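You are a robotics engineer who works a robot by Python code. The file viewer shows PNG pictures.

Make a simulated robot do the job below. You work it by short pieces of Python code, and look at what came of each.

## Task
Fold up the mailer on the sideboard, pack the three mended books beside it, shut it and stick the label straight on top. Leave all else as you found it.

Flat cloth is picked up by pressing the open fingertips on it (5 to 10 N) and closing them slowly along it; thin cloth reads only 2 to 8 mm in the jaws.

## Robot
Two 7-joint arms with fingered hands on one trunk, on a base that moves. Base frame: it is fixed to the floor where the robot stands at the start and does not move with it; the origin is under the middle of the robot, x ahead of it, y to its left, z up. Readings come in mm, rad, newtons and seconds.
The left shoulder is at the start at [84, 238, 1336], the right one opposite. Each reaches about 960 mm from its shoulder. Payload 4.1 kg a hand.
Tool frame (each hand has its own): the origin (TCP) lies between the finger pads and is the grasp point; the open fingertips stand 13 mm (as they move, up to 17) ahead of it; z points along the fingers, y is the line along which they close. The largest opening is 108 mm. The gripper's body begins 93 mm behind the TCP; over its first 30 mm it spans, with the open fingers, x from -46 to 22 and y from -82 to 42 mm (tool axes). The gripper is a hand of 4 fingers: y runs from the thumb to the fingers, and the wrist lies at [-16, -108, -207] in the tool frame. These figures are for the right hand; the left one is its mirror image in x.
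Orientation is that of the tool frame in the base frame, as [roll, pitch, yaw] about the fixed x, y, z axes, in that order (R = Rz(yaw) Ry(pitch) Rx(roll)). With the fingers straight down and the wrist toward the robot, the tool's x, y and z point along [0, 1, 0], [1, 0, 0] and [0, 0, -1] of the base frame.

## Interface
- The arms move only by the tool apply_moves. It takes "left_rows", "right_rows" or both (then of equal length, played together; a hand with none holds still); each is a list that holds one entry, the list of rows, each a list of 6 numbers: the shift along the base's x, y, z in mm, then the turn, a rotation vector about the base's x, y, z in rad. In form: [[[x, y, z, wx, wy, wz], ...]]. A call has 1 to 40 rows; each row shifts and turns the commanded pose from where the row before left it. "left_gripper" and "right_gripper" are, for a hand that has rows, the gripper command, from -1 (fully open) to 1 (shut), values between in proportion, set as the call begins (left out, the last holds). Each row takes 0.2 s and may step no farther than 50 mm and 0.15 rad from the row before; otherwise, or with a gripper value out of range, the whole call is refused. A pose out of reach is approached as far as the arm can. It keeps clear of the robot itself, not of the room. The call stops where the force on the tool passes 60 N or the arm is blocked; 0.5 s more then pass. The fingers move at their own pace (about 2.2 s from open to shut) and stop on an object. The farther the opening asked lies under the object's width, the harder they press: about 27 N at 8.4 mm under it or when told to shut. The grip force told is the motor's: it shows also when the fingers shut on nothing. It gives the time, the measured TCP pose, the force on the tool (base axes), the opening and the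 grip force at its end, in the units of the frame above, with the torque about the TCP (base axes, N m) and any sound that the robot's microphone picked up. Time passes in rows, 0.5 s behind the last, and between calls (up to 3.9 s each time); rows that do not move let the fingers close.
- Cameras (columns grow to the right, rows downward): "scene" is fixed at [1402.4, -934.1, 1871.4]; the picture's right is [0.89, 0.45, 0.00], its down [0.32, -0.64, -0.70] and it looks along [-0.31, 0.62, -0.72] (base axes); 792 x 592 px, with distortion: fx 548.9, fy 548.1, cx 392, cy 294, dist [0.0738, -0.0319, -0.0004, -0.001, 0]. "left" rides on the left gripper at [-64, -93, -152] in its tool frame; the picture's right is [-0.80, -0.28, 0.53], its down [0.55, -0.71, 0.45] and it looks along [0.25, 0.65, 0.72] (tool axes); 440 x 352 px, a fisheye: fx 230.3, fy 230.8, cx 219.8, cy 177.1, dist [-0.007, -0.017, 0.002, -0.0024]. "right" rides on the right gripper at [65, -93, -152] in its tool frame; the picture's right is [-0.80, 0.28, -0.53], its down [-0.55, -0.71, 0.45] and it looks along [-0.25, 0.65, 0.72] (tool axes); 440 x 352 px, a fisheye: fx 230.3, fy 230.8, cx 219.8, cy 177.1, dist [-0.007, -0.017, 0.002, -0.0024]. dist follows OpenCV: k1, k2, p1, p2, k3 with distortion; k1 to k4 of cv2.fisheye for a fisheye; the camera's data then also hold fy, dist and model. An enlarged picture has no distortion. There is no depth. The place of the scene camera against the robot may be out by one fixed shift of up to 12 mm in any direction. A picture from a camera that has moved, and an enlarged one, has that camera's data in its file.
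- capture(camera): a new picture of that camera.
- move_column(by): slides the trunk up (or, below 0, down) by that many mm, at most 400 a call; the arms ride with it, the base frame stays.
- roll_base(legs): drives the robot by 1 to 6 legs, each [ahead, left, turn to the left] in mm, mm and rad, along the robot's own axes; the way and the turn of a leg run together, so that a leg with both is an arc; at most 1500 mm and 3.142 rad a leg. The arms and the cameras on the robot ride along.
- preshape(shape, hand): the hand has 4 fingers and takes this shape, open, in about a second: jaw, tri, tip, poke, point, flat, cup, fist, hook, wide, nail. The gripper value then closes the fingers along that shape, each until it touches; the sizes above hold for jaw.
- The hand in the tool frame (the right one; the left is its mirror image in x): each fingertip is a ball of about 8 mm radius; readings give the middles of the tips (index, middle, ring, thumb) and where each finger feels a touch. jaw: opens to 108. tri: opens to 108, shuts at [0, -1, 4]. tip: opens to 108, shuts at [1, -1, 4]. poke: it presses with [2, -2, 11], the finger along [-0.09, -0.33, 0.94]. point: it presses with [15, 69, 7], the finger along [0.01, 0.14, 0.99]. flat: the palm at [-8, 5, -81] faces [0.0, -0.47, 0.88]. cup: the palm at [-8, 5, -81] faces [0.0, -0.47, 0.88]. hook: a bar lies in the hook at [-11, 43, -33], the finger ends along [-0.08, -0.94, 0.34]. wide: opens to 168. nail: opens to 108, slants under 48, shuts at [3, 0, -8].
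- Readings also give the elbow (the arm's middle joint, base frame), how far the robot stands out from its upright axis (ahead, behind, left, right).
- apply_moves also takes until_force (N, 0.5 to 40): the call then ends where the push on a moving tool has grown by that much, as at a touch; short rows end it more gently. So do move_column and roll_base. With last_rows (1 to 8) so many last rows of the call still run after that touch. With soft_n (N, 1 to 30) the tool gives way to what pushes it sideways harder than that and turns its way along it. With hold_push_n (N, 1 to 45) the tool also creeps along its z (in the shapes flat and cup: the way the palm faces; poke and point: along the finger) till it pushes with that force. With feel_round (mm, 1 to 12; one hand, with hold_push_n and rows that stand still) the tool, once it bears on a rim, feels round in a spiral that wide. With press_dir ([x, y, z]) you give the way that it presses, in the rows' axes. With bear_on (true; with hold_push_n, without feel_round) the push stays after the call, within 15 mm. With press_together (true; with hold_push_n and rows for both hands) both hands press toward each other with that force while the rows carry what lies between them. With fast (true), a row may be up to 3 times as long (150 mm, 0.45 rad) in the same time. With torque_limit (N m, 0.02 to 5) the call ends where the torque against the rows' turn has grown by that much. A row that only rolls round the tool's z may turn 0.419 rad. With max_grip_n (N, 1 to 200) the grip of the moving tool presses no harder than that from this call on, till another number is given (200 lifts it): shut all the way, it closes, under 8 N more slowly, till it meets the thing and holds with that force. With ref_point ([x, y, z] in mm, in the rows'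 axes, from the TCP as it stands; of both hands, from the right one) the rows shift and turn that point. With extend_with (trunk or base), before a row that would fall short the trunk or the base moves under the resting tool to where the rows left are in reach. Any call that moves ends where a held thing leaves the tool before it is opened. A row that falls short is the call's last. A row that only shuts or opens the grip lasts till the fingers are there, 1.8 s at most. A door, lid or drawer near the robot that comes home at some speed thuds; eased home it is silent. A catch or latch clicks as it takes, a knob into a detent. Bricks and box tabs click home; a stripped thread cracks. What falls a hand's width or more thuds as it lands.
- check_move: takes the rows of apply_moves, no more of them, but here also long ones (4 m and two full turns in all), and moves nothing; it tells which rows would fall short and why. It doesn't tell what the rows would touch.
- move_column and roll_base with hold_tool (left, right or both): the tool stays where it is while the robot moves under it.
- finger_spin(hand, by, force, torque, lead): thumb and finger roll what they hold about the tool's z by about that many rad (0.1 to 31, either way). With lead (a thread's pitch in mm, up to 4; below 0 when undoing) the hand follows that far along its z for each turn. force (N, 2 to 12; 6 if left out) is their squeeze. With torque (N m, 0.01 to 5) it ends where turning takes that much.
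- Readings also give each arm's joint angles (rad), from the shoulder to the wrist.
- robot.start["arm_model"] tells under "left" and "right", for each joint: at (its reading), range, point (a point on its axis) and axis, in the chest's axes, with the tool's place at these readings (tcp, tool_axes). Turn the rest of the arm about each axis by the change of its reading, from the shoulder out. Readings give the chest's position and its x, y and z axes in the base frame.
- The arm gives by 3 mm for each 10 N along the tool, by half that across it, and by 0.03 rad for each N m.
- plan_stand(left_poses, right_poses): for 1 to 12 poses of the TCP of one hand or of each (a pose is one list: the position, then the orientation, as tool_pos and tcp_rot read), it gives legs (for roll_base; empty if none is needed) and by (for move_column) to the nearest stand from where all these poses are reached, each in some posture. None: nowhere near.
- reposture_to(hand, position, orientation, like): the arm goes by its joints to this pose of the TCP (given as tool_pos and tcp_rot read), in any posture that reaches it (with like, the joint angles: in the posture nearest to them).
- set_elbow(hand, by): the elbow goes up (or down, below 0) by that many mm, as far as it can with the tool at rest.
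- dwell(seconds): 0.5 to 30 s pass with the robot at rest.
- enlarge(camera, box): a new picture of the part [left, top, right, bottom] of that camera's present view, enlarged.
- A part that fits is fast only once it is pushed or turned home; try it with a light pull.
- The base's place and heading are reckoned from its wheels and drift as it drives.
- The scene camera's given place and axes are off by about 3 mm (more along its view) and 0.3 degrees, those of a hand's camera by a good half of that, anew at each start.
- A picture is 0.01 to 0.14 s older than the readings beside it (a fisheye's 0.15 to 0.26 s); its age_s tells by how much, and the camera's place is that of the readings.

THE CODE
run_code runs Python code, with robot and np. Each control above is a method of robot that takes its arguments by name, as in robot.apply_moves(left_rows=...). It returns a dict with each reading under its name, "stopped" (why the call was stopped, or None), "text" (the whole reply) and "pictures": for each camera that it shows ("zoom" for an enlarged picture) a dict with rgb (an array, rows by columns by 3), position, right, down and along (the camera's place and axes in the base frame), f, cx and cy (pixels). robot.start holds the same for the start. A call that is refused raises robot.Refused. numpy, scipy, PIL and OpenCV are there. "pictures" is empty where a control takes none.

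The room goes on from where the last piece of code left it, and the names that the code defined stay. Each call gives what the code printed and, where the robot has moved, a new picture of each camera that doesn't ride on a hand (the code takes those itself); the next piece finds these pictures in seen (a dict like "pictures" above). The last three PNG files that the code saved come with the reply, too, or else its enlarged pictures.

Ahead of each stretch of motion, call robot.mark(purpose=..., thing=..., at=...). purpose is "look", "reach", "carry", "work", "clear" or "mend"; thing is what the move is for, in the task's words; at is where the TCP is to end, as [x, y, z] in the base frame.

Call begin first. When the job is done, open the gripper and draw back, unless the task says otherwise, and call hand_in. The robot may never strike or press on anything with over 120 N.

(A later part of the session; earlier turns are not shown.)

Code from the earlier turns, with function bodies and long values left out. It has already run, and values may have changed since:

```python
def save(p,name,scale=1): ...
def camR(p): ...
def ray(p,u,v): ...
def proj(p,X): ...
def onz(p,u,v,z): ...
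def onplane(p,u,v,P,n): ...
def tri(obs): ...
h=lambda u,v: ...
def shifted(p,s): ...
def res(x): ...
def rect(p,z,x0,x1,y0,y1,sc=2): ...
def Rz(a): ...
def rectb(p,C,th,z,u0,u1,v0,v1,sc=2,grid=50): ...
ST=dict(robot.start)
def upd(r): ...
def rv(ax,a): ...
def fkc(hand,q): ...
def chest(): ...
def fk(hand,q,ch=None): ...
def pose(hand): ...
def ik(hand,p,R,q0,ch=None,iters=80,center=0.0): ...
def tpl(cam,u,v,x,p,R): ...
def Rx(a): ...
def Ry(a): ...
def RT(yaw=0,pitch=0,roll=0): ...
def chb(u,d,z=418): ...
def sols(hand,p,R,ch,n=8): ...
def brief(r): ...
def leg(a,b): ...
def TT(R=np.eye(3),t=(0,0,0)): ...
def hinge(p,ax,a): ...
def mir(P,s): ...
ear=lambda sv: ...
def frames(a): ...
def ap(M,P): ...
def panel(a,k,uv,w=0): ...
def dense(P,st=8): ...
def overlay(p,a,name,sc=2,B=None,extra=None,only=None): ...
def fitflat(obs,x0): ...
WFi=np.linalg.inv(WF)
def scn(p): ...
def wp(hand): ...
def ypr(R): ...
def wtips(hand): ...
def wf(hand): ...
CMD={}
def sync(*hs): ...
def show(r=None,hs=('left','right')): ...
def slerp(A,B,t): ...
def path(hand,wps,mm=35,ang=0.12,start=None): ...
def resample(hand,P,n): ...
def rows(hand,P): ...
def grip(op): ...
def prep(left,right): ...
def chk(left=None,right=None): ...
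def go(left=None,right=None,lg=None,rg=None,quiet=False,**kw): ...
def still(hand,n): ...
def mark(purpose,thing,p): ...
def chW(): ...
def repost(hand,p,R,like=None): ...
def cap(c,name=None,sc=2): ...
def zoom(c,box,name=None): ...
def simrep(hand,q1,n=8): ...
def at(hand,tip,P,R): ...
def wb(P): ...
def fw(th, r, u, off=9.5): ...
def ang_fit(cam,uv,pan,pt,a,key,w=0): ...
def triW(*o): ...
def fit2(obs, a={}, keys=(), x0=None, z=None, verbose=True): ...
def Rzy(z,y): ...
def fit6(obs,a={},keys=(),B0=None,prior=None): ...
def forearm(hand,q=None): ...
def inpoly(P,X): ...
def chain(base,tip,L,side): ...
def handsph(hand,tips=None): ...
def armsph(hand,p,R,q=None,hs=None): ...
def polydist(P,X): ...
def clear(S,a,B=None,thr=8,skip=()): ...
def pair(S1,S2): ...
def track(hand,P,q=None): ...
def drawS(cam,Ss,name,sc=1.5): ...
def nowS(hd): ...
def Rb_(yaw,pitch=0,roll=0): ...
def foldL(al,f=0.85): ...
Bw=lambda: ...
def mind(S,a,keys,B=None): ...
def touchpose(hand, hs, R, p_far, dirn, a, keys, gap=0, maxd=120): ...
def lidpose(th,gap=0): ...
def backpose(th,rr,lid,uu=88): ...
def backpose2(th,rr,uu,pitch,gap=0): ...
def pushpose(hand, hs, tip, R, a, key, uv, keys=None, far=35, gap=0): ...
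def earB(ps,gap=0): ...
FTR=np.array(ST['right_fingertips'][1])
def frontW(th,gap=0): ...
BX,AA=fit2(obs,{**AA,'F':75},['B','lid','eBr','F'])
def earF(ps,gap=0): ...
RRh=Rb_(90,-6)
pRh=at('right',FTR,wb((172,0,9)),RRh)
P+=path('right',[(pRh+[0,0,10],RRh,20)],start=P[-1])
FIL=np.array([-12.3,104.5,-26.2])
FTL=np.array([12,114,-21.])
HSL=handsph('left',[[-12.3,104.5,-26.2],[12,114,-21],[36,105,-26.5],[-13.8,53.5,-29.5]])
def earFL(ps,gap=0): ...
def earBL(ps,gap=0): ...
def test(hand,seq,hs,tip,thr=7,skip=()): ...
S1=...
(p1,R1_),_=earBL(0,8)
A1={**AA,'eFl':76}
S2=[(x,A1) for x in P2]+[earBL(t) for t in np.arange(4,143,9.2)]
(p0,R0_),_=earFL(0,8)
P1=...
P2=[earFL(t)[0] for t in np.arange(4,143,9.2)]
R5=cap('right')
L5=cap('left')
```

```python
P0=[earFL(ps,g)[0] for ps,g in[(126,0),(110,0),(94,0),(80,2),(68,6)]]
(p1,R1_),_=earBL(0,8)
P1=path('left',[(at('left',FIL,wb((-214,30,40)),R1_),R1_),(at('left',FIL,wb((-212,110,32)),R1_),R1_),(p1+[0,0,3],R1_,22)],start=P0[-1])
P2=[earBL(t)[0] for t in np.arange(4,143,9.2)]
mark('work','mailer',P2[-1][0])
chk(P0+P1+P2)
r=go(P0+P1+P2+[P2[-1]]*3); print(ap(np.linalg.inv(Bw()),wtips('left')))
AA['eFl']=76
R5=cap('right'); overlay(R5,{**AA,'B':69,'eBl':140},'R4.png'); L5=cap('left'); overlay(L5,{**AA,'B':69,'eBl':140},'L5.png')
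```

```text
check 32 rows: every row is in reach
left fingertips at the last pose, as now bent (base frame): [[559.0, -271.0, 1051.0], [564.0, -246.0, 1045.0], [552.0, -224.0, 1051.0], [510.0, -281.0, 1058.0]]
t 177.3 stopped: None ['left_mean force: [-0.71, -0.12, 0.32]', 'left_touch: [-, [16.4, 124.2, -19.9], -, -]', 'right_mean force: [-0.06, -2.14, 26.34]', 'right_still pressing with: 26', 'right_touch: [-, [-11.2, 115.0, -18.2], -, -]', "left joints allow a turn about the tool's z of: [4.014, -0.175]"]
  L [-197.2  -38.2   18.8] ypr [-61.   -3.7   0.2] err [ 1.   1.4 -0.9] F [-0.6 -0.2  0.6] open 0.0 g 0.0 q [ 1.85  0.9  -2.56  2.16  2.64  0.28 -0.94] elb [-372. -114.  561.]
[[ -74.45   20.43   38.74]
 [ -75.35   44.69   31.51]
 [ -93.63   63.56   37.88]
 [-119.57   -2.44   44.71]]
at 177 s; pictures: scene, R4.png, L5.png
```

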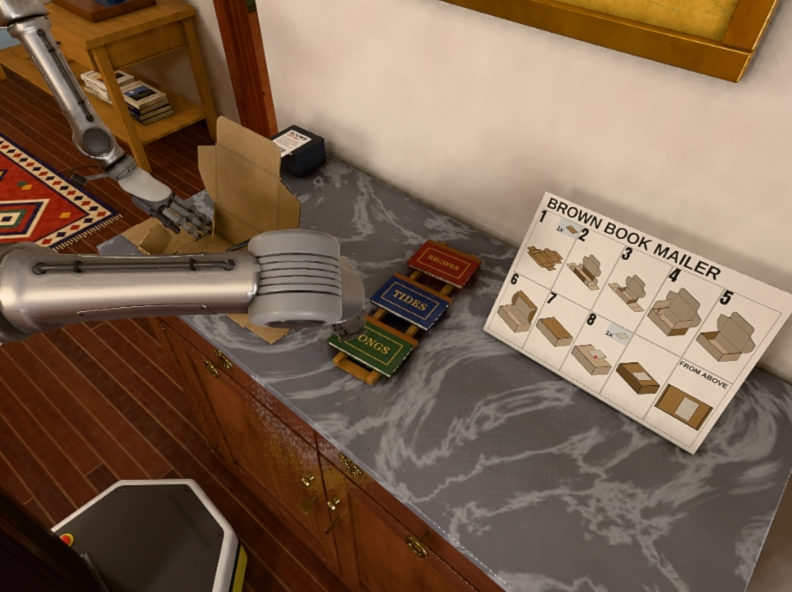

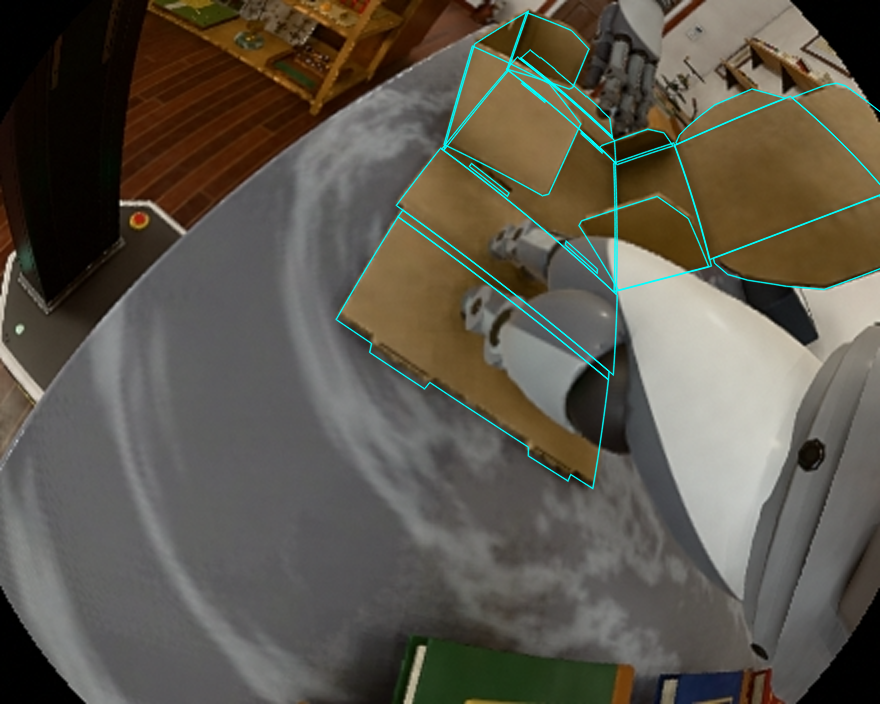

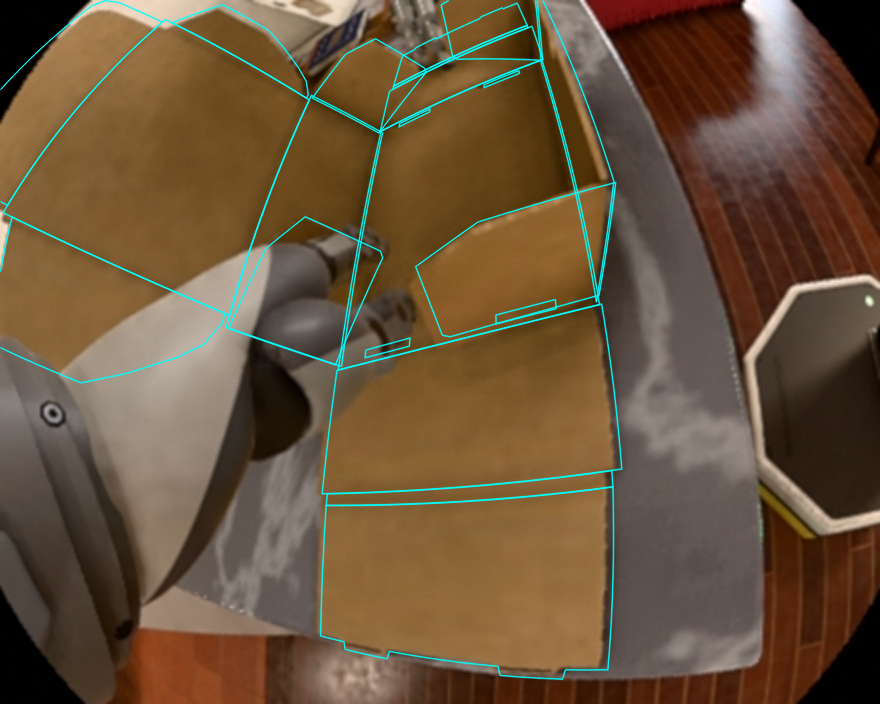

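```python
AA.update(B=69,eBl=76)
P0=[earBL(ps,g)[0] for ps,g in[(126,0),(110,0),(94,0),(80,2),(68,6)]]
P1=path('left',[(at('left',FTL,wb((-165,10,75)),Rb_(-80,-4)),Rb_(-80,-4)),(at('left',FTL,wb((-110,-10,135)),Rb_(-75,-2)),Rb_(-75,-2))],start=P0[-1])
test('left',[(x,AA) for x in P1],HSL,FTL); chk(P0+P1)
mark('clear','mailer',P1[-1][0])
r=go(P0+P1)
r=upd(robot.preshape(shape='jaw',hand='left')); 
R5=cap('right'); overlay(R5,AA,'R4.png'); L5=cap('left'); overlay(L5,AA,'L5.png')
```

```text
[-150.   44.   42.] [ 1.49  1.32 -2.04  1.99  2.12 -0.39 -0.98] 
[-157.   27.   59.] [ 1.46  1.42 -2.01  2.1   1.96 -0.4  -0.81] 
[-165.   10.   75.] [ 1.42  1.51 -1.95  2.2   1.82 -0.42 -0.68] 
[-147.    3.   95.] [ 1.38  1.54 -1.88  2.28  1.66 -0.43 -0.49] 
[-128.   -3.  115.] [ 1.34  1.57 -1.8   2.36  1.53 -0.45 -0.31] 
[-110.  -10.  135.] [ 1.3   1.58 -1.73  2.43  1.41 -0.48 -0.14] 
check 11 rows: every row is in reach
left fingertips at the last pose, as now bent (base frame): [[510.0, -314.0, 1154.0], [519.0, -290.0, 1148.0], [510.0, -267.0, 1153.0], [460.0, -317.0, 1159.0]]
t 180.4 stopped: None ['right_still pressing with: 26', 'right_touch: [-, [-11.4, 115.8, -17.7], -, -]', "left joints allow a turn about the tool's z of: [0.0, 0.0]"]
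  L [-234.7  -81.1  116.3] ypr [-69.7  -1.9   0. ] err [ 0.1  0.  -2.2] F [0.  0.  0.3] open 0.0 g 0.1 q [ 1.81  1.5  -2.41  2.42  1.25 -0.21  0.01] elb [-524. -273.  558.]
at 181 s; pictures: scene, R4.png, L5.png
```

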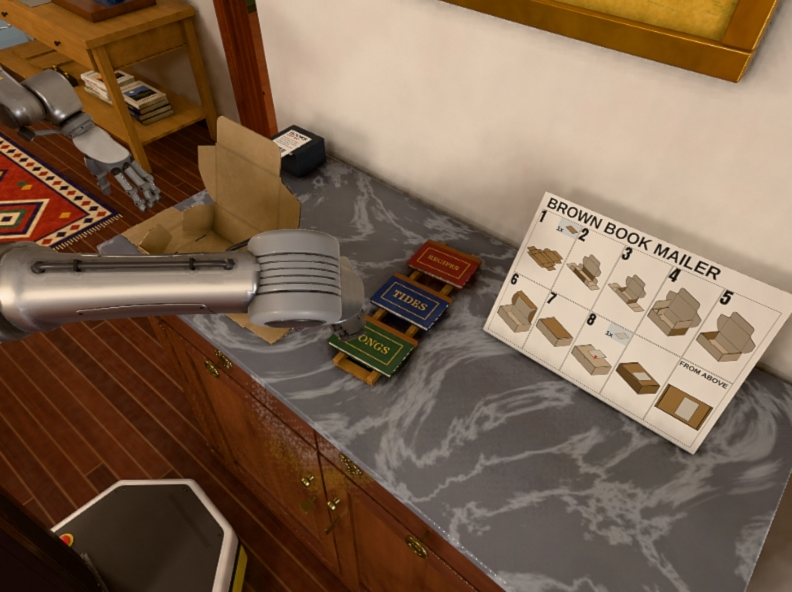

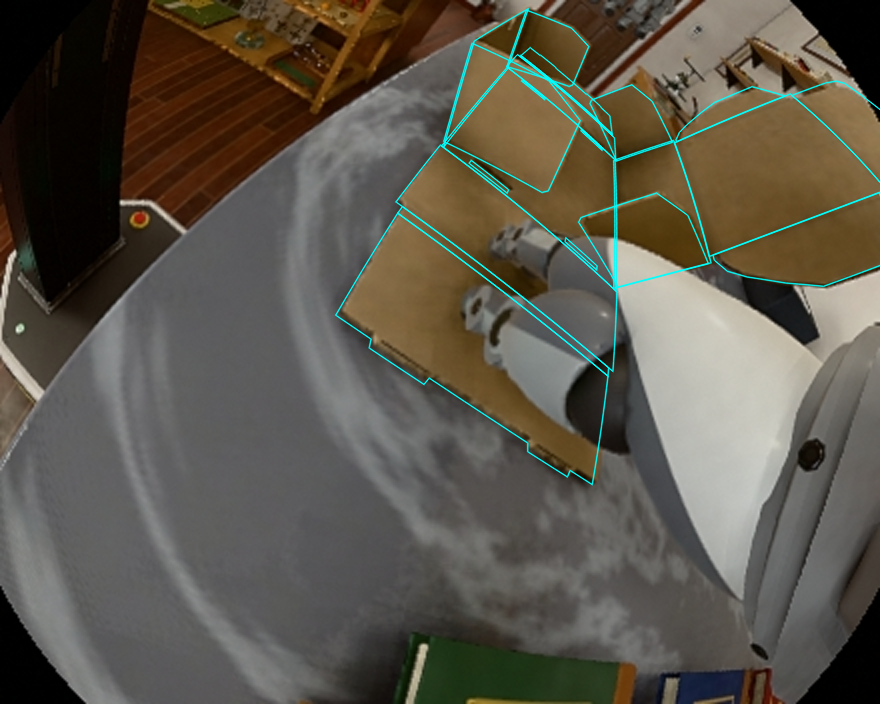

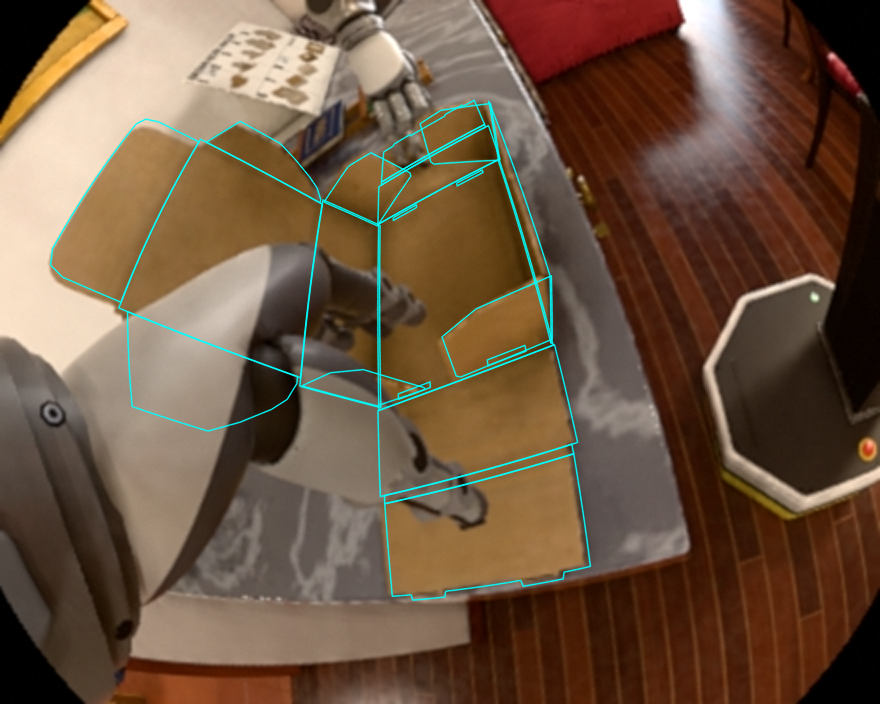

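```python
tipsJ=lambda op,s:[[s*9,8+op/2,4],[-s*10,8+op/2,4],[-s*28,8+op/2,0.5],[s*(1-8*op/108),-8.5-op/2,3]]
HSL=handsph('left',tipsJ(4,-1))
RLi=Rb_(-88,0)
PLa=path('left',[(wb((-60,-25,125)),Rb_(-80,0)),(wb((0,-35,60)),RLi),(wb((0,-48,17)),RLi,22)])
test('left',[(x,AA) for x in PLa],HSL,np.zeros(3)); chk(PLa)
BX0=BX.copy(); BX=BX0@TT(np.eye(3),(0,-91,0))
PLb=path('left',[(wb((0,-57,17)),RLi,12)],start=PLa[-1])
RLp=Rb_(-5,0); pLp=wb((164,5,13))
PLc=path('left',[(wb((10,-25,70)),Rb_(-75,0)),(wb((80,0,112)),Rb_(-40,0)),(wb((160,3,105)),RLp),(pLp+[0,0,8],RLp)],start=PLb[-1])
test('left',[(x,AA) for x in PLc],HSL,np.zeros(3)); chk(PLa[1::2]+PLb[::3]+PLc)
qLp=track('left',PLa+PLb+PLc)[-1]; SL=armsph('left',pLp,RLp,qLp,HSL)
HSR=handsph('right',[[12.3,104.5,-26.2],[-12,114,-21],[-36,105,-26.5],[13.8,53.5,-29.5]]); FTR=np.array([-12,114,-21.]); FRR=np.array([-36,105,-26.5]); FIR=np.array([12.3,104.5,-26.2])
def innerR(ph,gap=0):
    a={**AA,'Rr':ph/2,'Ir':ph/2}
    R=Rb_(np.interp(ph,[0,25,60,100],[25,32,60,78]),np.interp(ph,[0,25,60,100],[32,30,16,6]))
    return pushpose('right',HSR,FTR,R,a,'Ir',(np.interp(ph,[0,30,100],[243,248,254]),np.interp(ph,[0,15,50,100],[-67,-62,-38,-25])),keys=['Ir','Rr'],gap=gap),a
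phs=[0,5,10,17,25,35,45,55,65,75,85,95,105]; S=[innerR(0,6)]+[innerR(x) for x in phs]
q=ik('right',*S[0][0],[0.2,0.9,-1.3,2.2,-0.7,-0.7,1.3],chW(),center=.1)[0]; qs=track('right',[s[0] for s in S],q)
for ((p,R),a),q in zip(S,qs):
    SR=armsph('right',p,R,q,HSR); print(a['Ir']*2,ap(np.linalg.inv(Bw()),p+R@FTR).round(),q,clear(SR,a,thr=7),'|',clear(SL,a,thr=5,skip=('tip0','tip1','tip2','tip3')),pair(SL,SR))
BX=BX0
```

```text
[-186.  -46.  119.] [ 1.62  1.46 -2.14  2.42  1.2  -0.31  0.09] 
[-155.  -41.  121.] [ 1.51  1.41 -1.97  2.41  1.16 -0.38  0.17] 
[-123.  -36.  122.] [ 1.44  1.34 -1.86  2.4   1.13 -0.44  0.23] 
[-92. -30. 124.] [ 1.4   1.26 -1.77  2.37  1.11 -0.49  0.28] 
[-60. -25. 125.] [ 1.37  1.18 -1.7   2.35  1.11 -0.53  0.31] 
[-40. -28. 103.] [ 1.31  1.11 -1.67  2.31  1.07 -0.55  0.29] 
[-20. -32.  82.] [ 1.26  1.04 -1.65  2.26  1.05 -0.57  0.26] 
[  0. -35.  60.] [ 1.22  0.96 -1.63  2.22  1.04 -0.58  0.21] 
[  0. -39.  46.] [ 1.16  0.95 -1.61  2.21  1.01 -0.6   0.21] 
[  0. -44.  31.] [ 1.11  0.93 -1.59  2.19  0.98 -0.62  0.2 ] 
[  0. -48.  17.] [ 1.06  0.92 -1.57  2.18  0.95 -0.63  0.19] tip0-base:4 tip1-base:4 tip3-base:6 tip0-table:6 tip1-table:6
check 11 rows: every row is in reach
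left fingertips at the last pose, as now bent (base frame): [[677.0, -375.0, 1027.0], [682.0, -357.0, 1026.0], [691.0, -341.0, 1032.0], [562.0, -334.0, 1026.0]]
[  5. -41.  44.] [ 1.14  0.94 -1.81  2.41  0.42 -0.7   0.8 ] 
[ 10. -25.  70.] [ 1.16  0.95 -1.74  2.44  0.45 -0.79  0.89] 
[ 22. -21.  77.] [ 1.13  0.9  -1.68  2.45  0.43 -0.91  0.99] 
[ 33. -17.  84.] [ 1.11  0.86 -1.64  2.46  0.42 -1.02  1.08] 
[ 45. -12.  91.] [ 1.1   0.81 -1.6   2.46  0.41 -1.13  1.17] 
[57. -8. 98.] [ 1.1   0.75 -1.57  2.45  0.41 -1.25  1.27] 
[ 68.  -4. 105.] [ 1.11  0.69 -1.54  2.44  0.42 -1.35  1.36] 
[ 80.   0. 112.] [ 1.12  0.63 -1.53  2.43  0.43 -1.46  1.46] 
[ 93.   0. 111.] [ 1.13  0.57 -1.53  2.4   0.43 -1.55  1.56] 
[107.   1. 110.] [ 1.15  0.5  -1.54  2.36  0.45 -1.63  1.67] 
[120.   2. 108.] [ 1.18  0.44 -1.55  2.32  0.48 -1.71  1.78] 
[133.   2. 107.] [ 1.22  0.38 -1.56  2.28  0.52 -1.77  1.91] 
[147.   3. 106.] [ 1.27  0.32 -1.58  2.23  0.58 -1.81  2.03] 
[160.   3. 105.] [ 1.32  0.27 -1.6   2.18  0.66 -1.84  2.16] 
[161.   4.  77.] [ 1.32  0.26 -1.67  2.14  0.62 -1.78  2.19] f2-eBr:0 tip2-eBr:5
[163.   4.  49.] [ 1.29  0.24 -1.72  2.09  0.57 -1.73  2.2 ] f2-eBr:-4 tip2-eBr:-4
[164.   5.  21.] [ 1.25  0.23 -1.76  2.04  0.52 -1.7   2.2 ] tip2-eBr:-2 f2-eBr:-2
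check 25 rows: every row is in reach
left fingertips at the last pose, as now bent (base frame): [[796.0, -374.0, 1031.0], [778.0, -367.0, 1030.0], [763.0, -355.0, 1036.0], [741.0, -483.0, 1030.0]]
  ik short [ 310. -167.   -3.] 7
  ik short [ 305. -159.    9.] 13
  ik short [ 300. -150.   19.] 18
  ik short [ 293. -140.   26.] 23
  ik short [ 285. -136.   29.] 23
0.0 [243. -67. -18.] [-0.19  1.15 -1.07  1.9  -1.8  -0.59  2.48] tip2-table:2 tip1-table:2 tip1-Ir:6 f1-Ir:6 tip2-Ir:6 f2-Ir:7 | f2-eBr:-1 f1-Sr:4 th/tip0:85
0.0 [243. -67. -12.] [-0.17  1.17 -1.12  1.92 -1.76 -0.62  2.45] tip1-Ir:0 tip2-Ir:0 f1-Ir:0 f2-Ir:1 tip2-table:2 tip1-table:2 | f2-eBr:-1 f1-Sr:4 th/tip0:82
5.0 [245. -65.  -7.] [-0.12  1.21 -1.17  1.93 -1.75 -0.63  2.47] tip2-table:-1 tip1-Ir:0 f1-Ir:0 tip1-table:1 tip2-Ir:3 f2-Ir:3 tip0-Ir:6 | f2-eBr:-1 f1-Sr:4 th/tip0:81
10.0 [246. -64.  -2.] [-0.07  1.24 -1.21  1.94 -1.75 -0.63  2.49] tip2-table:-3 tip1-table:-1 tip1-Ir:0 f1-Ir:0 tip0-Ir:4 tip2-Ir:5 f2-table:6 f2-Ir:6 | f2-eBr:-1 f1-Sr:4 th/tip0:80
17.0 [247. -61.   4.] [-0.01  1.28 -1.26  1.96 -1.75 -0.62  2.52] tip2-table:-2 tip1-table:-1 tip1-Ir:0 f1-Ir:1 tip0-Ir:1 f2-table:4 f1-table:7 | f2-eBr:-1 f1-Sr:4 th/tip0:78
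25.0 [249. -55.   8.] [ 0.06  1.32 -1.31  1.96 -1.78 -0.6   2.57] tip0-Ir:0 tip1-table:1 tip2-table:1 f2-table:3 f1-table:4 tip1-Ir:5 f0-Ir:6 f1-Ir:7 | f2-eBr:-1 f1-Sr:4 th/tip0:76
35.0 [249. -48.  16.] [ 0.28  1.42 -1.45  1.98 -1.89 -0.49  2.76] tip0-Ir:0 f0-Ir:4 | f2-eBr:-1 f1-Sr:4 th/tip1:73
45.0 [245. -41.  26.] [ 0.7   1.47 -1.81  1.99 -2.   -0.45  2.94] tip0-Ir:-0 f0-Ir:4 tip1-Ir:7 | f2-eBr:-1 f1-Sr:4 th/tip1:67
55.0 [239. -37.  37.] [ 1.29  1.34 -2.46  1.97 -1.93 -0.58  2.98] tip0-Ir:0 f0-Ir:5 tip1-Ir:5 | f2-eBr:-1 f1-Sr:4 th/tip1:58
65.0 [230. -34.  46.] [ 1.43  1.3  -2.55  2.   -1.94 -0.52  2.98] tip0-Ir:-0 tip1-Ir:3 f0-Ir:6 | f2-eBr:-1 f1-Sr:4 th/tip1:49
75.0 [220. -31.  53.] [ 1.5   1.29 -2.55  2.03 -1.95 -0.43  2.98] tip0-Ir:0 tip1-Ir:1 f0-Ir:7 | f2-eBr:-1 f1-Sr:4 th/tip1:38
85.0 [210. -29.  58.] [ 1.56  1.25 -2.55  2.05 -1.96 -0.35  2.98] tip1-Ir:0 tip0-Ir:2 | f2-eBr:-1 f1-Sr:4 th/tip1:27
95.0 [199. -26.  61.] [ 1.62  1.21 -2.55  2.07 -1.96 -0.28  2.98] tip1-Ir:0 tip0-Ir:4 | f2-eBr:-1 f0-Ir:1 f1-Sr:4 th/tip1:17
105.0 [189. -25.  62.] [ 1.65  1.17 -2.55  2.07 -1.95 -0.25  2.98] tip1-Ir:-0 tip0-Ir:6 | f0-Ir:-11 th-Ir:-2 f2-eBr:-1 f1-Sr:4 th/tip1:6
at 181 s; pictures: scene
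```

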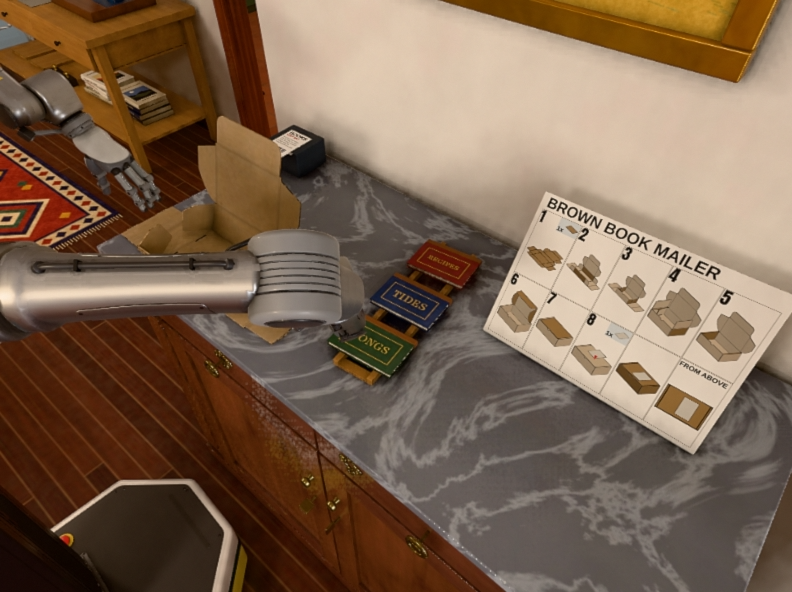

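```python
mark('reach','mailer',wb((0,-48,17)))
r=go(right=path('right',[(CMD['right'][0]+[0,0,24],None,12)]),quiet=True); sync('right')
Rw=Rb_(48,22)
PRa=path('right',[(at('right',FTR,wb((250,-90,60)),Rb_(70,8)),Rb_(70,8)),(at('right',FTR,wb((275,-200,35)),Rw),Rw)])
test('right',[(x,AA) for x in PRa],HSR,FTR); chk(PLa,PRa)
r=go(PLa,PRa,lg=grip(4)); print(ap(np.linalg.inv(Bw()),wtips('left')))
mark('carry','mailer',wb((0,-158,17)))
PLb=path('left',[(wb((0,-60,17)),RLi,6),(wb((0,-150,17)),RLi,10),(wb((0,-158,17)),RLi,4)])
chk(PLb); r=go(PLb)
BX=BX0@TT(np.eye(3),(0,-100,0))
R5=cap('right'); overlay(R5,AA,'R4.png'); L5=cap('left'); overlay(L5,AA,'L5.png'); Z=zoom('scene',[70,120,340,370]); overlay(Z,AA,'a.png',1.3)
```

```text
[185. -15.  24.] [ 1.37  1.17 -2.16  1.74 -0.43  0.43  1.32] 
[200. -33.  33.] [ 1.26  1.28 -2.05  1.81 -0.49  0.41  1.35] 
[216. -52.  42.] [ 1.13  1.38 -1.94  1.87 -0.52  0.39  1.35] 
[233. -71.  51.] [ 0.97  1.48 -1.81  1.94 -0.49  0.37  1.3 ] 
[250. -90.  60.] [ 0.78  1.56 -1.67  2.   -0.41  0.35  1.2 ] 
[ 254. -111.   55.] [ 0.51  1.59 -1.47  2.09 -0.26  0.26  1.01] 
[ 258. -132.   50.] [ 0.16  1.58 -1.18  2.16 -0.1   0.19  0.79] 
[ 263. -154.   46.] [-0.2   1.52 -0.89  2.19 -0.01  0.16  0.63] 
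[ 269. -177.   40.] [-0.46  1.42 -0.68  2.2   0.    0.16  0.54] 
[ 275. -200.   35.] [-0.64  1.31 -0.55  2.19 -0.01  0.19  0.48] 
check 11 rows: every row is in reach
left fingertips at the last pose, as now bent (base frame): [[676.0, -374.0, 1026.0], [680.0, -357.0, 1026.0], [684.0, -339.0, 1030.0], [559.0, -334.0, 1027.0]]
right fingertips at the last pose, as now bent (base frame): [[835.0, -593.0, 1040.0], [854.0, -573.0, 1025.0], [873.0, -564.0, 1039.0], [861.0, -634.0, 1026.0]]
t 185.8 stopped: None ["left joints allow a turn about the tool's z of: [0.524, -1.745]", "right joints allow a turn about the tool's z of: [1.92, -3.84]"]
  L [-17.1 -59.2  17.2] ypr [-82.9   0.1   0.1] err [ 1.2 -0.4 -0.3] F [0.6 0.2 0.1] open 11.2 g 0.1 q [ 1.28  0.93 -1.88  2.17  0.73 -0.41  0.48] elb [-419. -123.  389.]
  R [ 344.8 -256.4  -32.8] ypr [53.1 19.6  0.5] err [ 4.9 -1.6 -6.1] F [0.2 0.5 0.6] open 0.0 g 0.1 q [-0.62  1.35 -0.59  2.23  0.1   0.13  0.38] elb [ 632. -567.  342.]
[[ 11.58 -55.87  12.61]
 [ 10.48 -37.2   12.35]
 [ 11.45 -20.56  16.28]
 [-15.8  -48.99  13.36]]
check 13 rows: every row is in reach
left fingertips at the last pose, as now bent (base frame): [[598.0, -470.0, 1026.0], [602.0, -452.0, 1026.0], [606.0, -436.0, 1030.0], [576.0, -457.0, 1027.0]]
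t 189.8 stopped: None ["left joints allow a turn about the tool's z of: [0.873, -1.396]"]
  L [  -7.9 -169.8   16.7] ypr [-82.9   0.1   0.1] err [ 0.8 -1.4 -0.8] F [-0.   0.1 -0.4] open 2.6 g 0.0 q [ 1.05  0.94 -1.81  2.42  0.4  -0.69  0.65] elb [-442. -160.  322.]
at 190 s; pictures: scene, R4.png, L5.png, a.png
```

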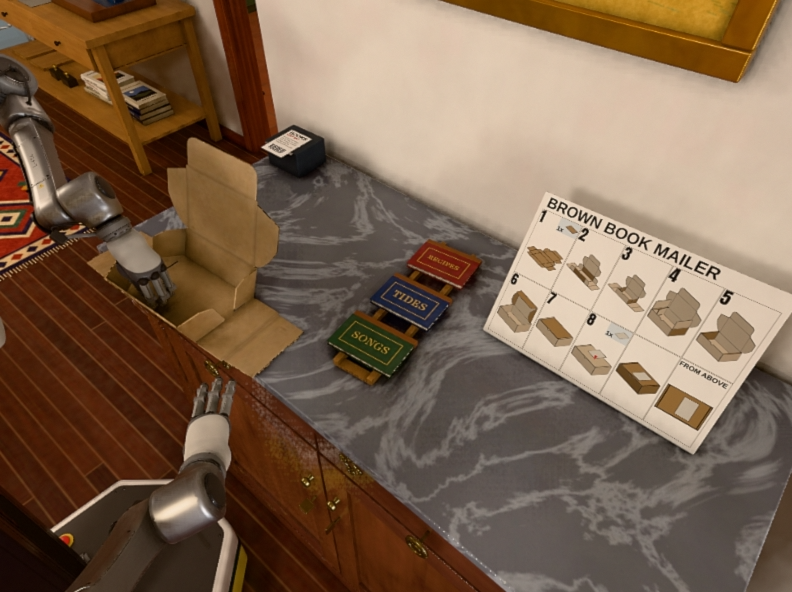

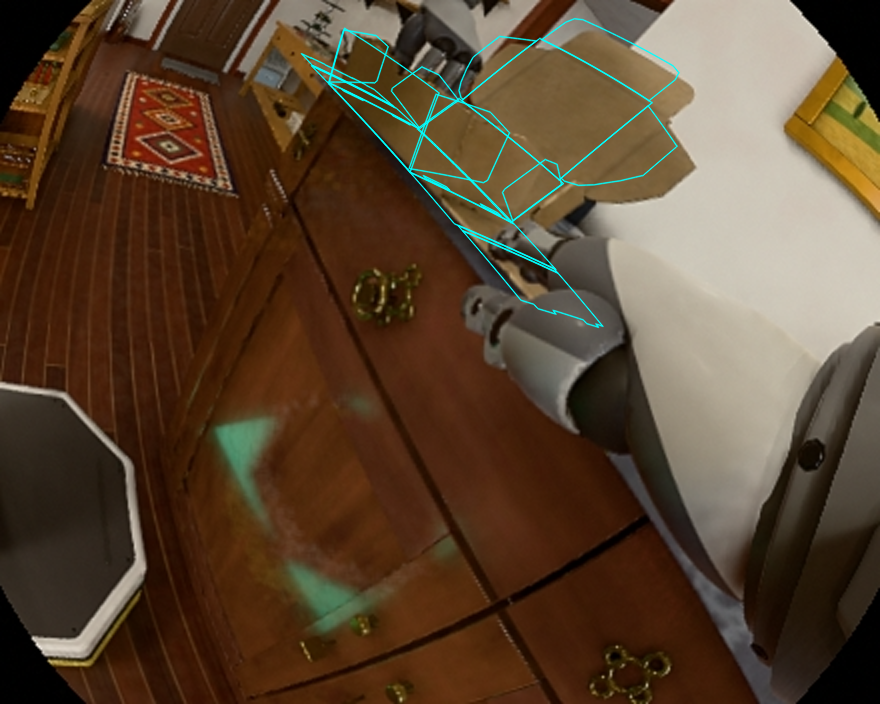

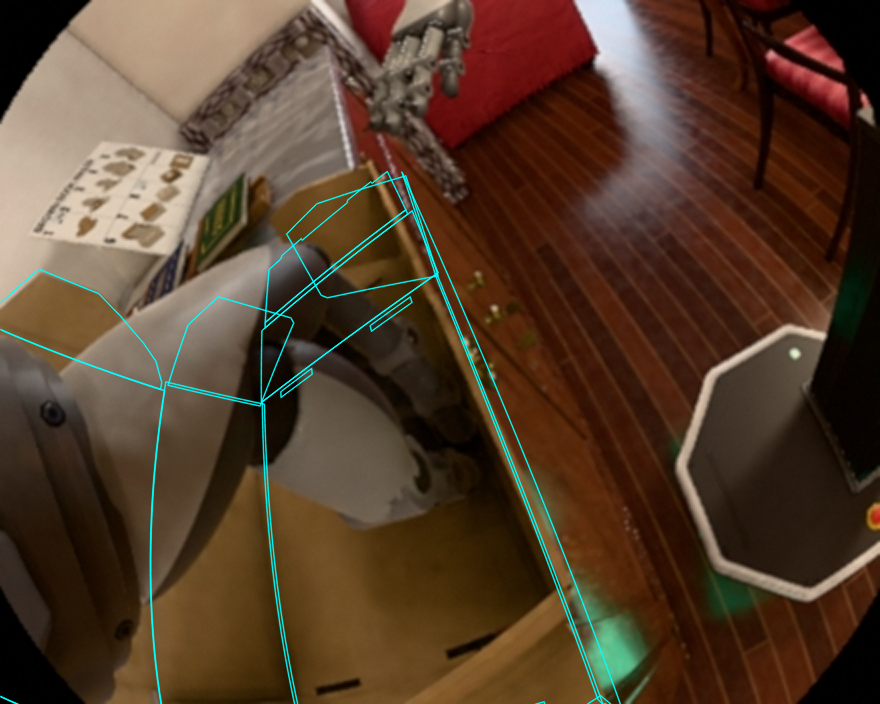

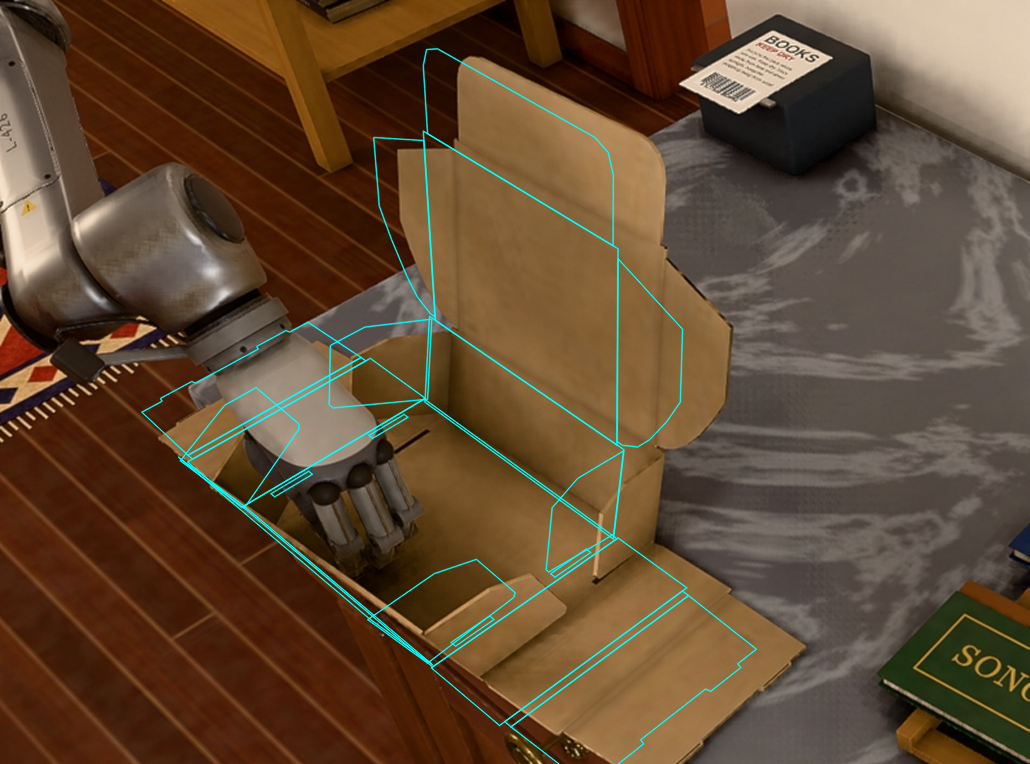

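```python
Z=zoom('scene',[150,240,330,390],'a.png'); Z2=zoom('scene',[60,130,300,330],'b.png')
```

```text
at 190 s; pictures: a.png, b.png
```

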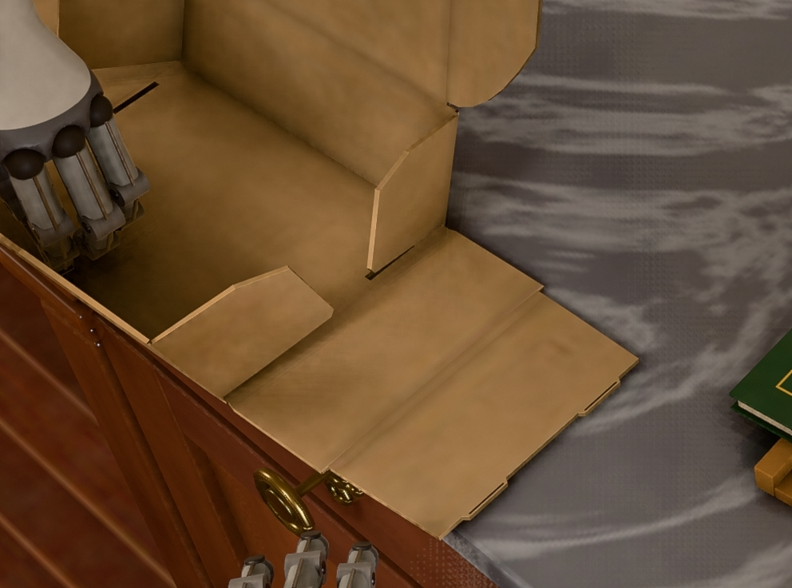

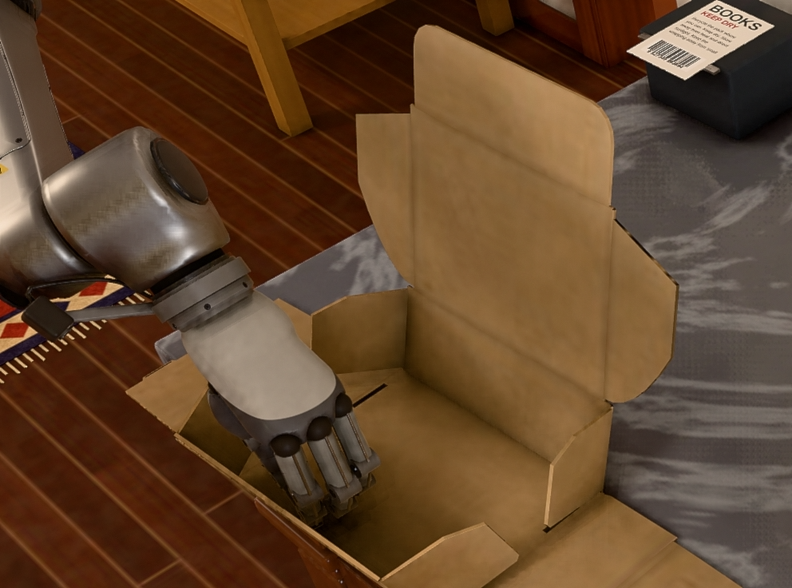

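```python
obs=[(Z,639,357,'base',(268,71.5)),(Z,441,537,'base',(268,-71.5)),(Z,543,287,'base',(190,78)),(Z,324,472,'base',(190,-78)),(Z,157,84,'base',(-110,56.5)),(Z,368,277,'base',(110,25.5)),(Z2,125,391,'base',(-268,-71.5)),(Z2,357,114,'Dl',(-170,271)),(Z2,676,286,'Dr',(170,271)),(Z,457,111,'B',(113.5,148),-1.5),(Z,150,342,'F',(113.5,-150),-1.5),(Z,288,267,'eFr',(186,-132),-1.5),(Z,376,190,'eBr',(186,132),-1.5),(Z2,312,314,'eBl',(-186,132),-1.5),(Z2,178,435,'F',(-113.5,-150),-1.5)]
BX,AA=fit2(obs,AA,['B','lid','eBr','F','eFr','eBl'])
Bi=lambda P: ap(np.linalg.inv(Bw()),P)
for uv in[(445,540),(500,585),(470,560)]: print('table edge',Bi(ap(WFi,onz(Z,*uv,1009))))
Zr=zoom('right',[150,90,300,200],'a.png')
X,e=tri([(Z,283,500),(R5,*h(375,293))]); print('knob',Bi(ap(WFi,X)),e)
overlay(R5,AA,'R4.png'); overlay(L5,AA,'L5.png')
```

```text
pose [ 15.7  -99.16   8.32] {'B': np.float64(68.7), 'lid': np.float64(4.9), 'eBr': np.float64(76.5), 'F': np.float64(70.5), 'eFr': np.float64(72.9), 'eBl': np.float64(73.3)} res mm [2.4 1.4 1.3 1.1 1.1 1.4 1.  2.3 2.2 2.6 0.7 1.  0.1 0.2 4. ]
table edge [267.59 -68.66  -3.8 ]
table edge [308.09 -71.05  -3.8 ]
table edge [285.98 -69.57  -3.8 ]
knob [ 103.76  -62.37 -110.88] [0.3, 0.3]
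at 190 s; pictures: a.png, R4.png, L5.png
```

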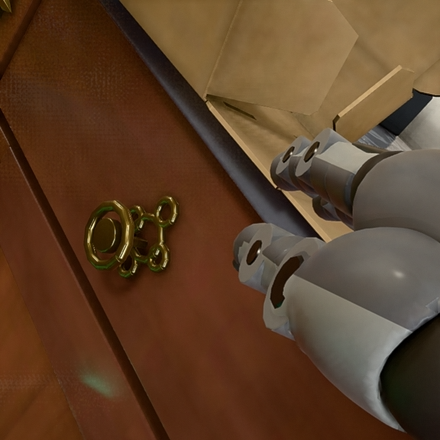

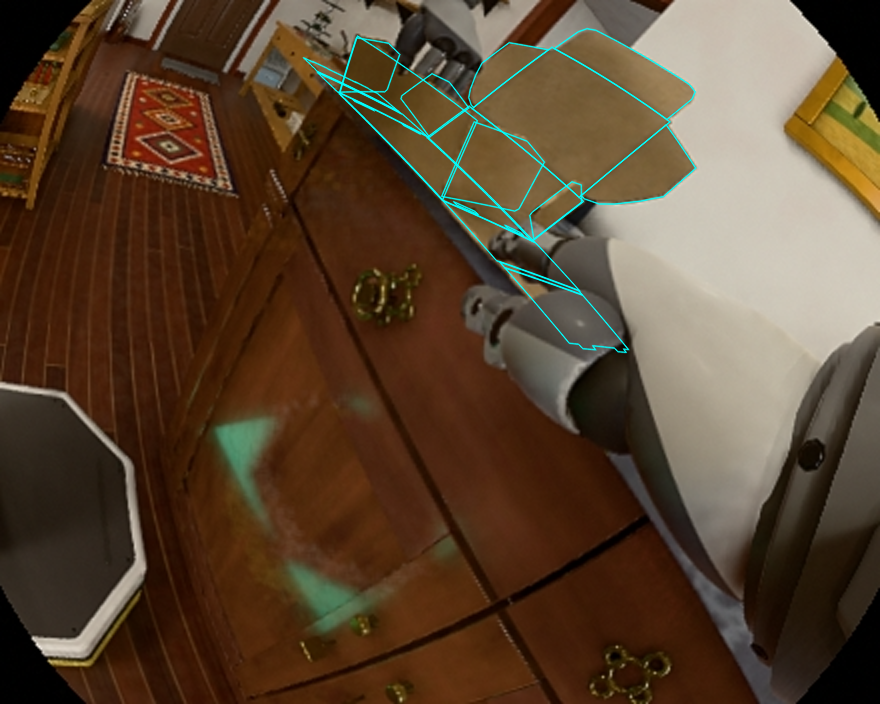

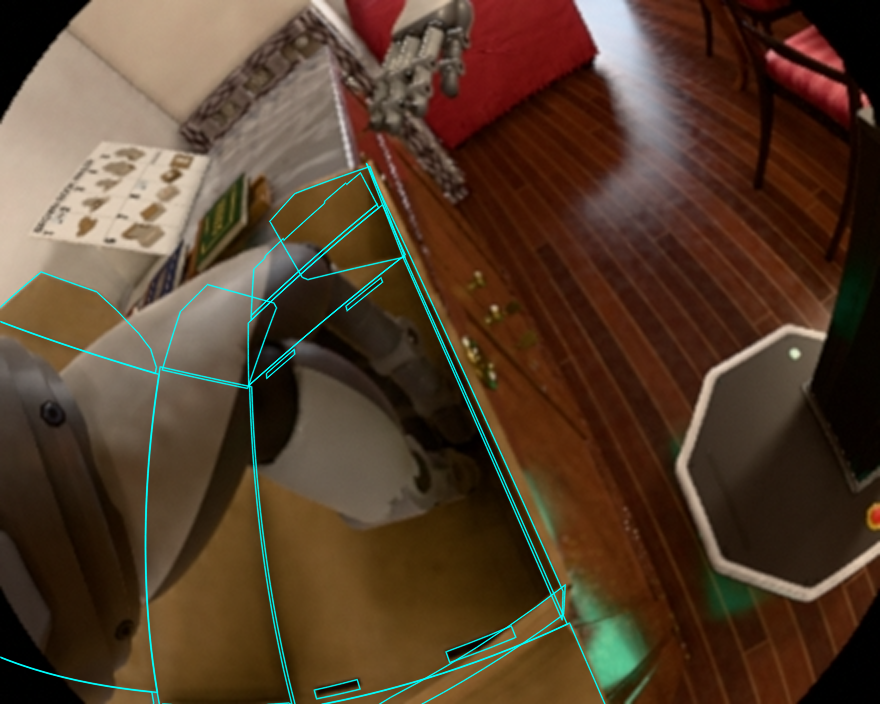

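```python
print(Bi(wtips('left')))
c0=Bi(CMD['left'][0]); print(c0)
PLb=path('left',[(wb((c0[0]+10,c0[1]+5,17)),None,15),(wb((42,c0[1]+4,17)),None,22),(wb((42,c0[1]-14,17)),None,5)])
chk(PLb); r=go(PLb)
Z=zoom('scene',[150,240,330,390],'a.png'); Z2=zoom('scene',[60,130,300,330],'b.png')
```

```text
[[-23.92 -76.2   11.21]
 [-23.6  -55.8   11.85]
 [-22.69 -39.72  16.48]
 [-43.95 -67.68  12.17]]
[-34.16 -65.04  17.  ]
check 9 rows: every row is in reach
left fingertips at the last pose, as now bent (base frame): [[671.0, -499.0, 1025.0], [675.0, -480.0, 1026.0], [678.0, -464.0, 1030.0], [652.0, -487.0, 1026.0]]
t 192.0 stopped: None ['left_touch: [[-14.1, 10.4, 9.6], -, -, -]', "left joints allow a turn about the tool's z of: [2.094, -1.396]"]
  L [  69.7 -172.3   18.2] ypr [-82.9   0.1   0.2] err [ 1.  -1.   0.7] F [-0.1  0.3 -0.1] open 2.6 g 0.1 q [ 1.08  0.71 -1.77  2.35  0.42 -0.82  0.75] elb [-369. -118.  294.]
at 192 s; pictures: scene, a.png, b.png
```

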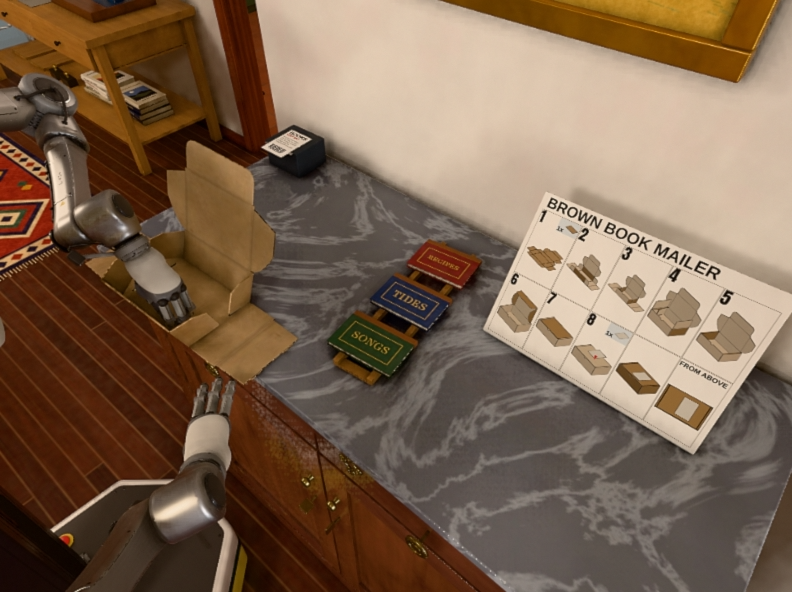

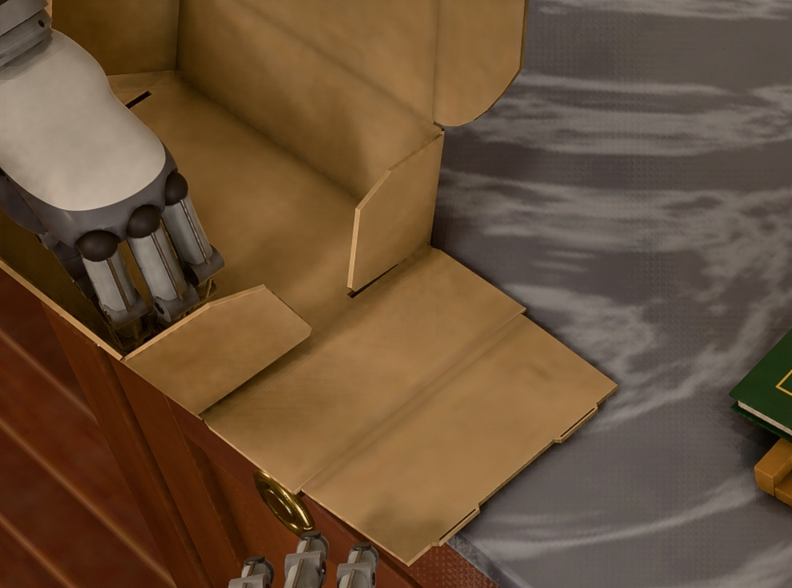

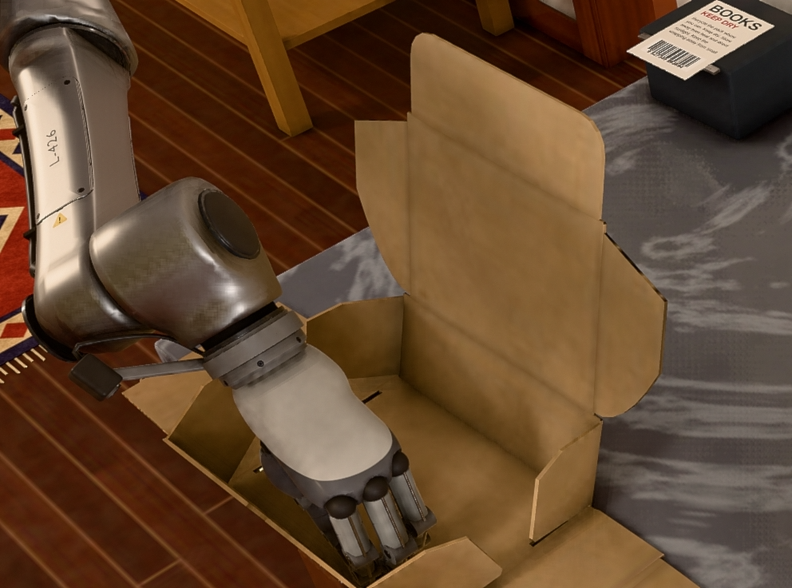

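```python
obs=[(Z,618,384,'base',(268,71.5)),(Z,409,565,'base',(268,-71.5)),(Z,526,310,'base',(190,78)),(Z,294,492,'base',(190,-78)),(Z,149,93,'base',(-110,56.5)),(Z,350,295,'base',(110,25.5)),(Z2,123,391,'base',(-268,-71.5)),(Z2,355,121,'Dl',(-170,271)),(Z2,665,302,'Dr',(170,271)),(Z,442,130,'B',(113.5,148),-1.5),(Z,122,358,'F',(113.5,-150),-1.5),(Z,263,285,'eFr',(186,-132),-1.5),(Z,357,208,'eBr',(186,132),-1.5),(Z2,306,319,'eBl',(-186,132),-1.5),(Z2,166,438,'F',(-113.5,-150),-1.5)]
BX,AA=fit2(obs,AA,['B','lid','eBr','F','eFr','eBl']); print(Bi(wtips('left')))
print('table edge',Bi(ap(WFi,onz(Z,445,540,1009))))
HSL=handsph('left')
RLp=Rb_(-8,0); pLp=wb((168,-4,13))
PLc=path('left',[(wb((42,-42,45)),CMD['left'][1]),(wb((50,-15,105)),Rb_(-68,0)),(wb((110,-4,114)),Rb_(-35,0)),(wb((168,-4,100)),RLp),(pLp+[0,0,8],RLp)])
test('left',[(x,AA) for x in PLc],HSL,np.zeros(3)); chk(PLc)
```

```text
pose [  18.47 -109.87    6.37] {'B': np.float64(68.6), 'lid': np.float64(5.1), 'eBr': np.float64(76.3), 'F': np.float64(70.6), 'eFr': np.float64(73.3), 'eBl': np.float64(72.3)} res mm [2.  1.  0.9 0.6 1.7 1.2 1.6 2.4 1.2 2.6 0.7 1.1 0.4 0.1 2.6]
[[ 54.   -75.36  14.09]
 [ 53.56 -56.66  13.37]
 [ 53.93 -40.57  18.03]
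 [ 33.62 -69.23  13.67]]
table edge [268.2 -48.6  -3.8]
[ 43. -54.  31.] [ 1.12  0.73 -1.74  2.34  0.5  -0.79  0.71] 
[ 42. -42.  45.] [ 1.15  0.75 -1.71  2.35  0.57 -0.78  0.68] 
[ 44. -35.  60.] [ 1.12  0.75 -1.65  2.37  0.56 -0.87  0.76] 
[ 46. -29.  75.] [ 1.11  0.75 -1.6   2.4   0.54 -0.95  0.84] 
[ 48. -22.  90.] [ 1.11  0.74 -1.56  2.42  0.54 -1.03  0.93] 
[ 50. -15. 105.] [ 1.12  0.73 -1.52  2.43  0.54 -1.12  1.01] 
[ 62. -13. 107.] [ 1.1   0.67 -1.51  2.42  0.5  -1.23  1.13] 
[ 74. -11. 109.] [ 1.1   0.61 -1.5   2.41  0.47 -1.34  1.24] 
[ 86.  -8. 110.] [ 1.11  0.54 -1.5   2.38  0.45 -1.44  1.36] 
[ 98.  -6. 112.] [ 1.13  0.48 -1.5   2.36  0.45 -1.54  1.47] 
[110.  -4. 114.] [ 1.16  0.42 -1.51  2.32  0.46 -1.62  1.59] 
[124.  -4. 110.] [ 1.19  0.36 -1.53  2.28  0.48 -1.7   1.72] 
[139.  -4. 107.] [ 1.23  0.29 -1.55  2.22  0.52 -1.76  1.86] 
[154.  -4. 104.] [ 1.27  0.23 -1.57  2.16  0.58 -1.81  2.  ] 
[168.  -4. 100.] [ 1.33  0.17 -1.59  2.1   0.66 -1.84  2.14] 
[168.  -4.  74.] [ 1.33  0.16 -1.66  2.07  0.63 -1.77  2.18] f2-eBr:6
[168.  -4.  47.] [ 1.31  0.15 -1.72  2.03  0.6  -1.73  2.2 ] f2-eBr:3 tip2-eBr:6
[168.  -4.  21.] [ 1.27  0.14 -1.76  1.98  0.55 -1.7   2.2 ] f2-eBr:3 tip2-eBr:5
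check 18 rows: every row is in reach
left fingertips at the last pose, as now bent (base frame): [[809.0, -448.0, 1030.0], [792.0, -442.0, 1030.0], [776.0, -436.0, 1034.0], [795.0, -465.0, 1030.0]]
at 192 s; pictures: scene
```

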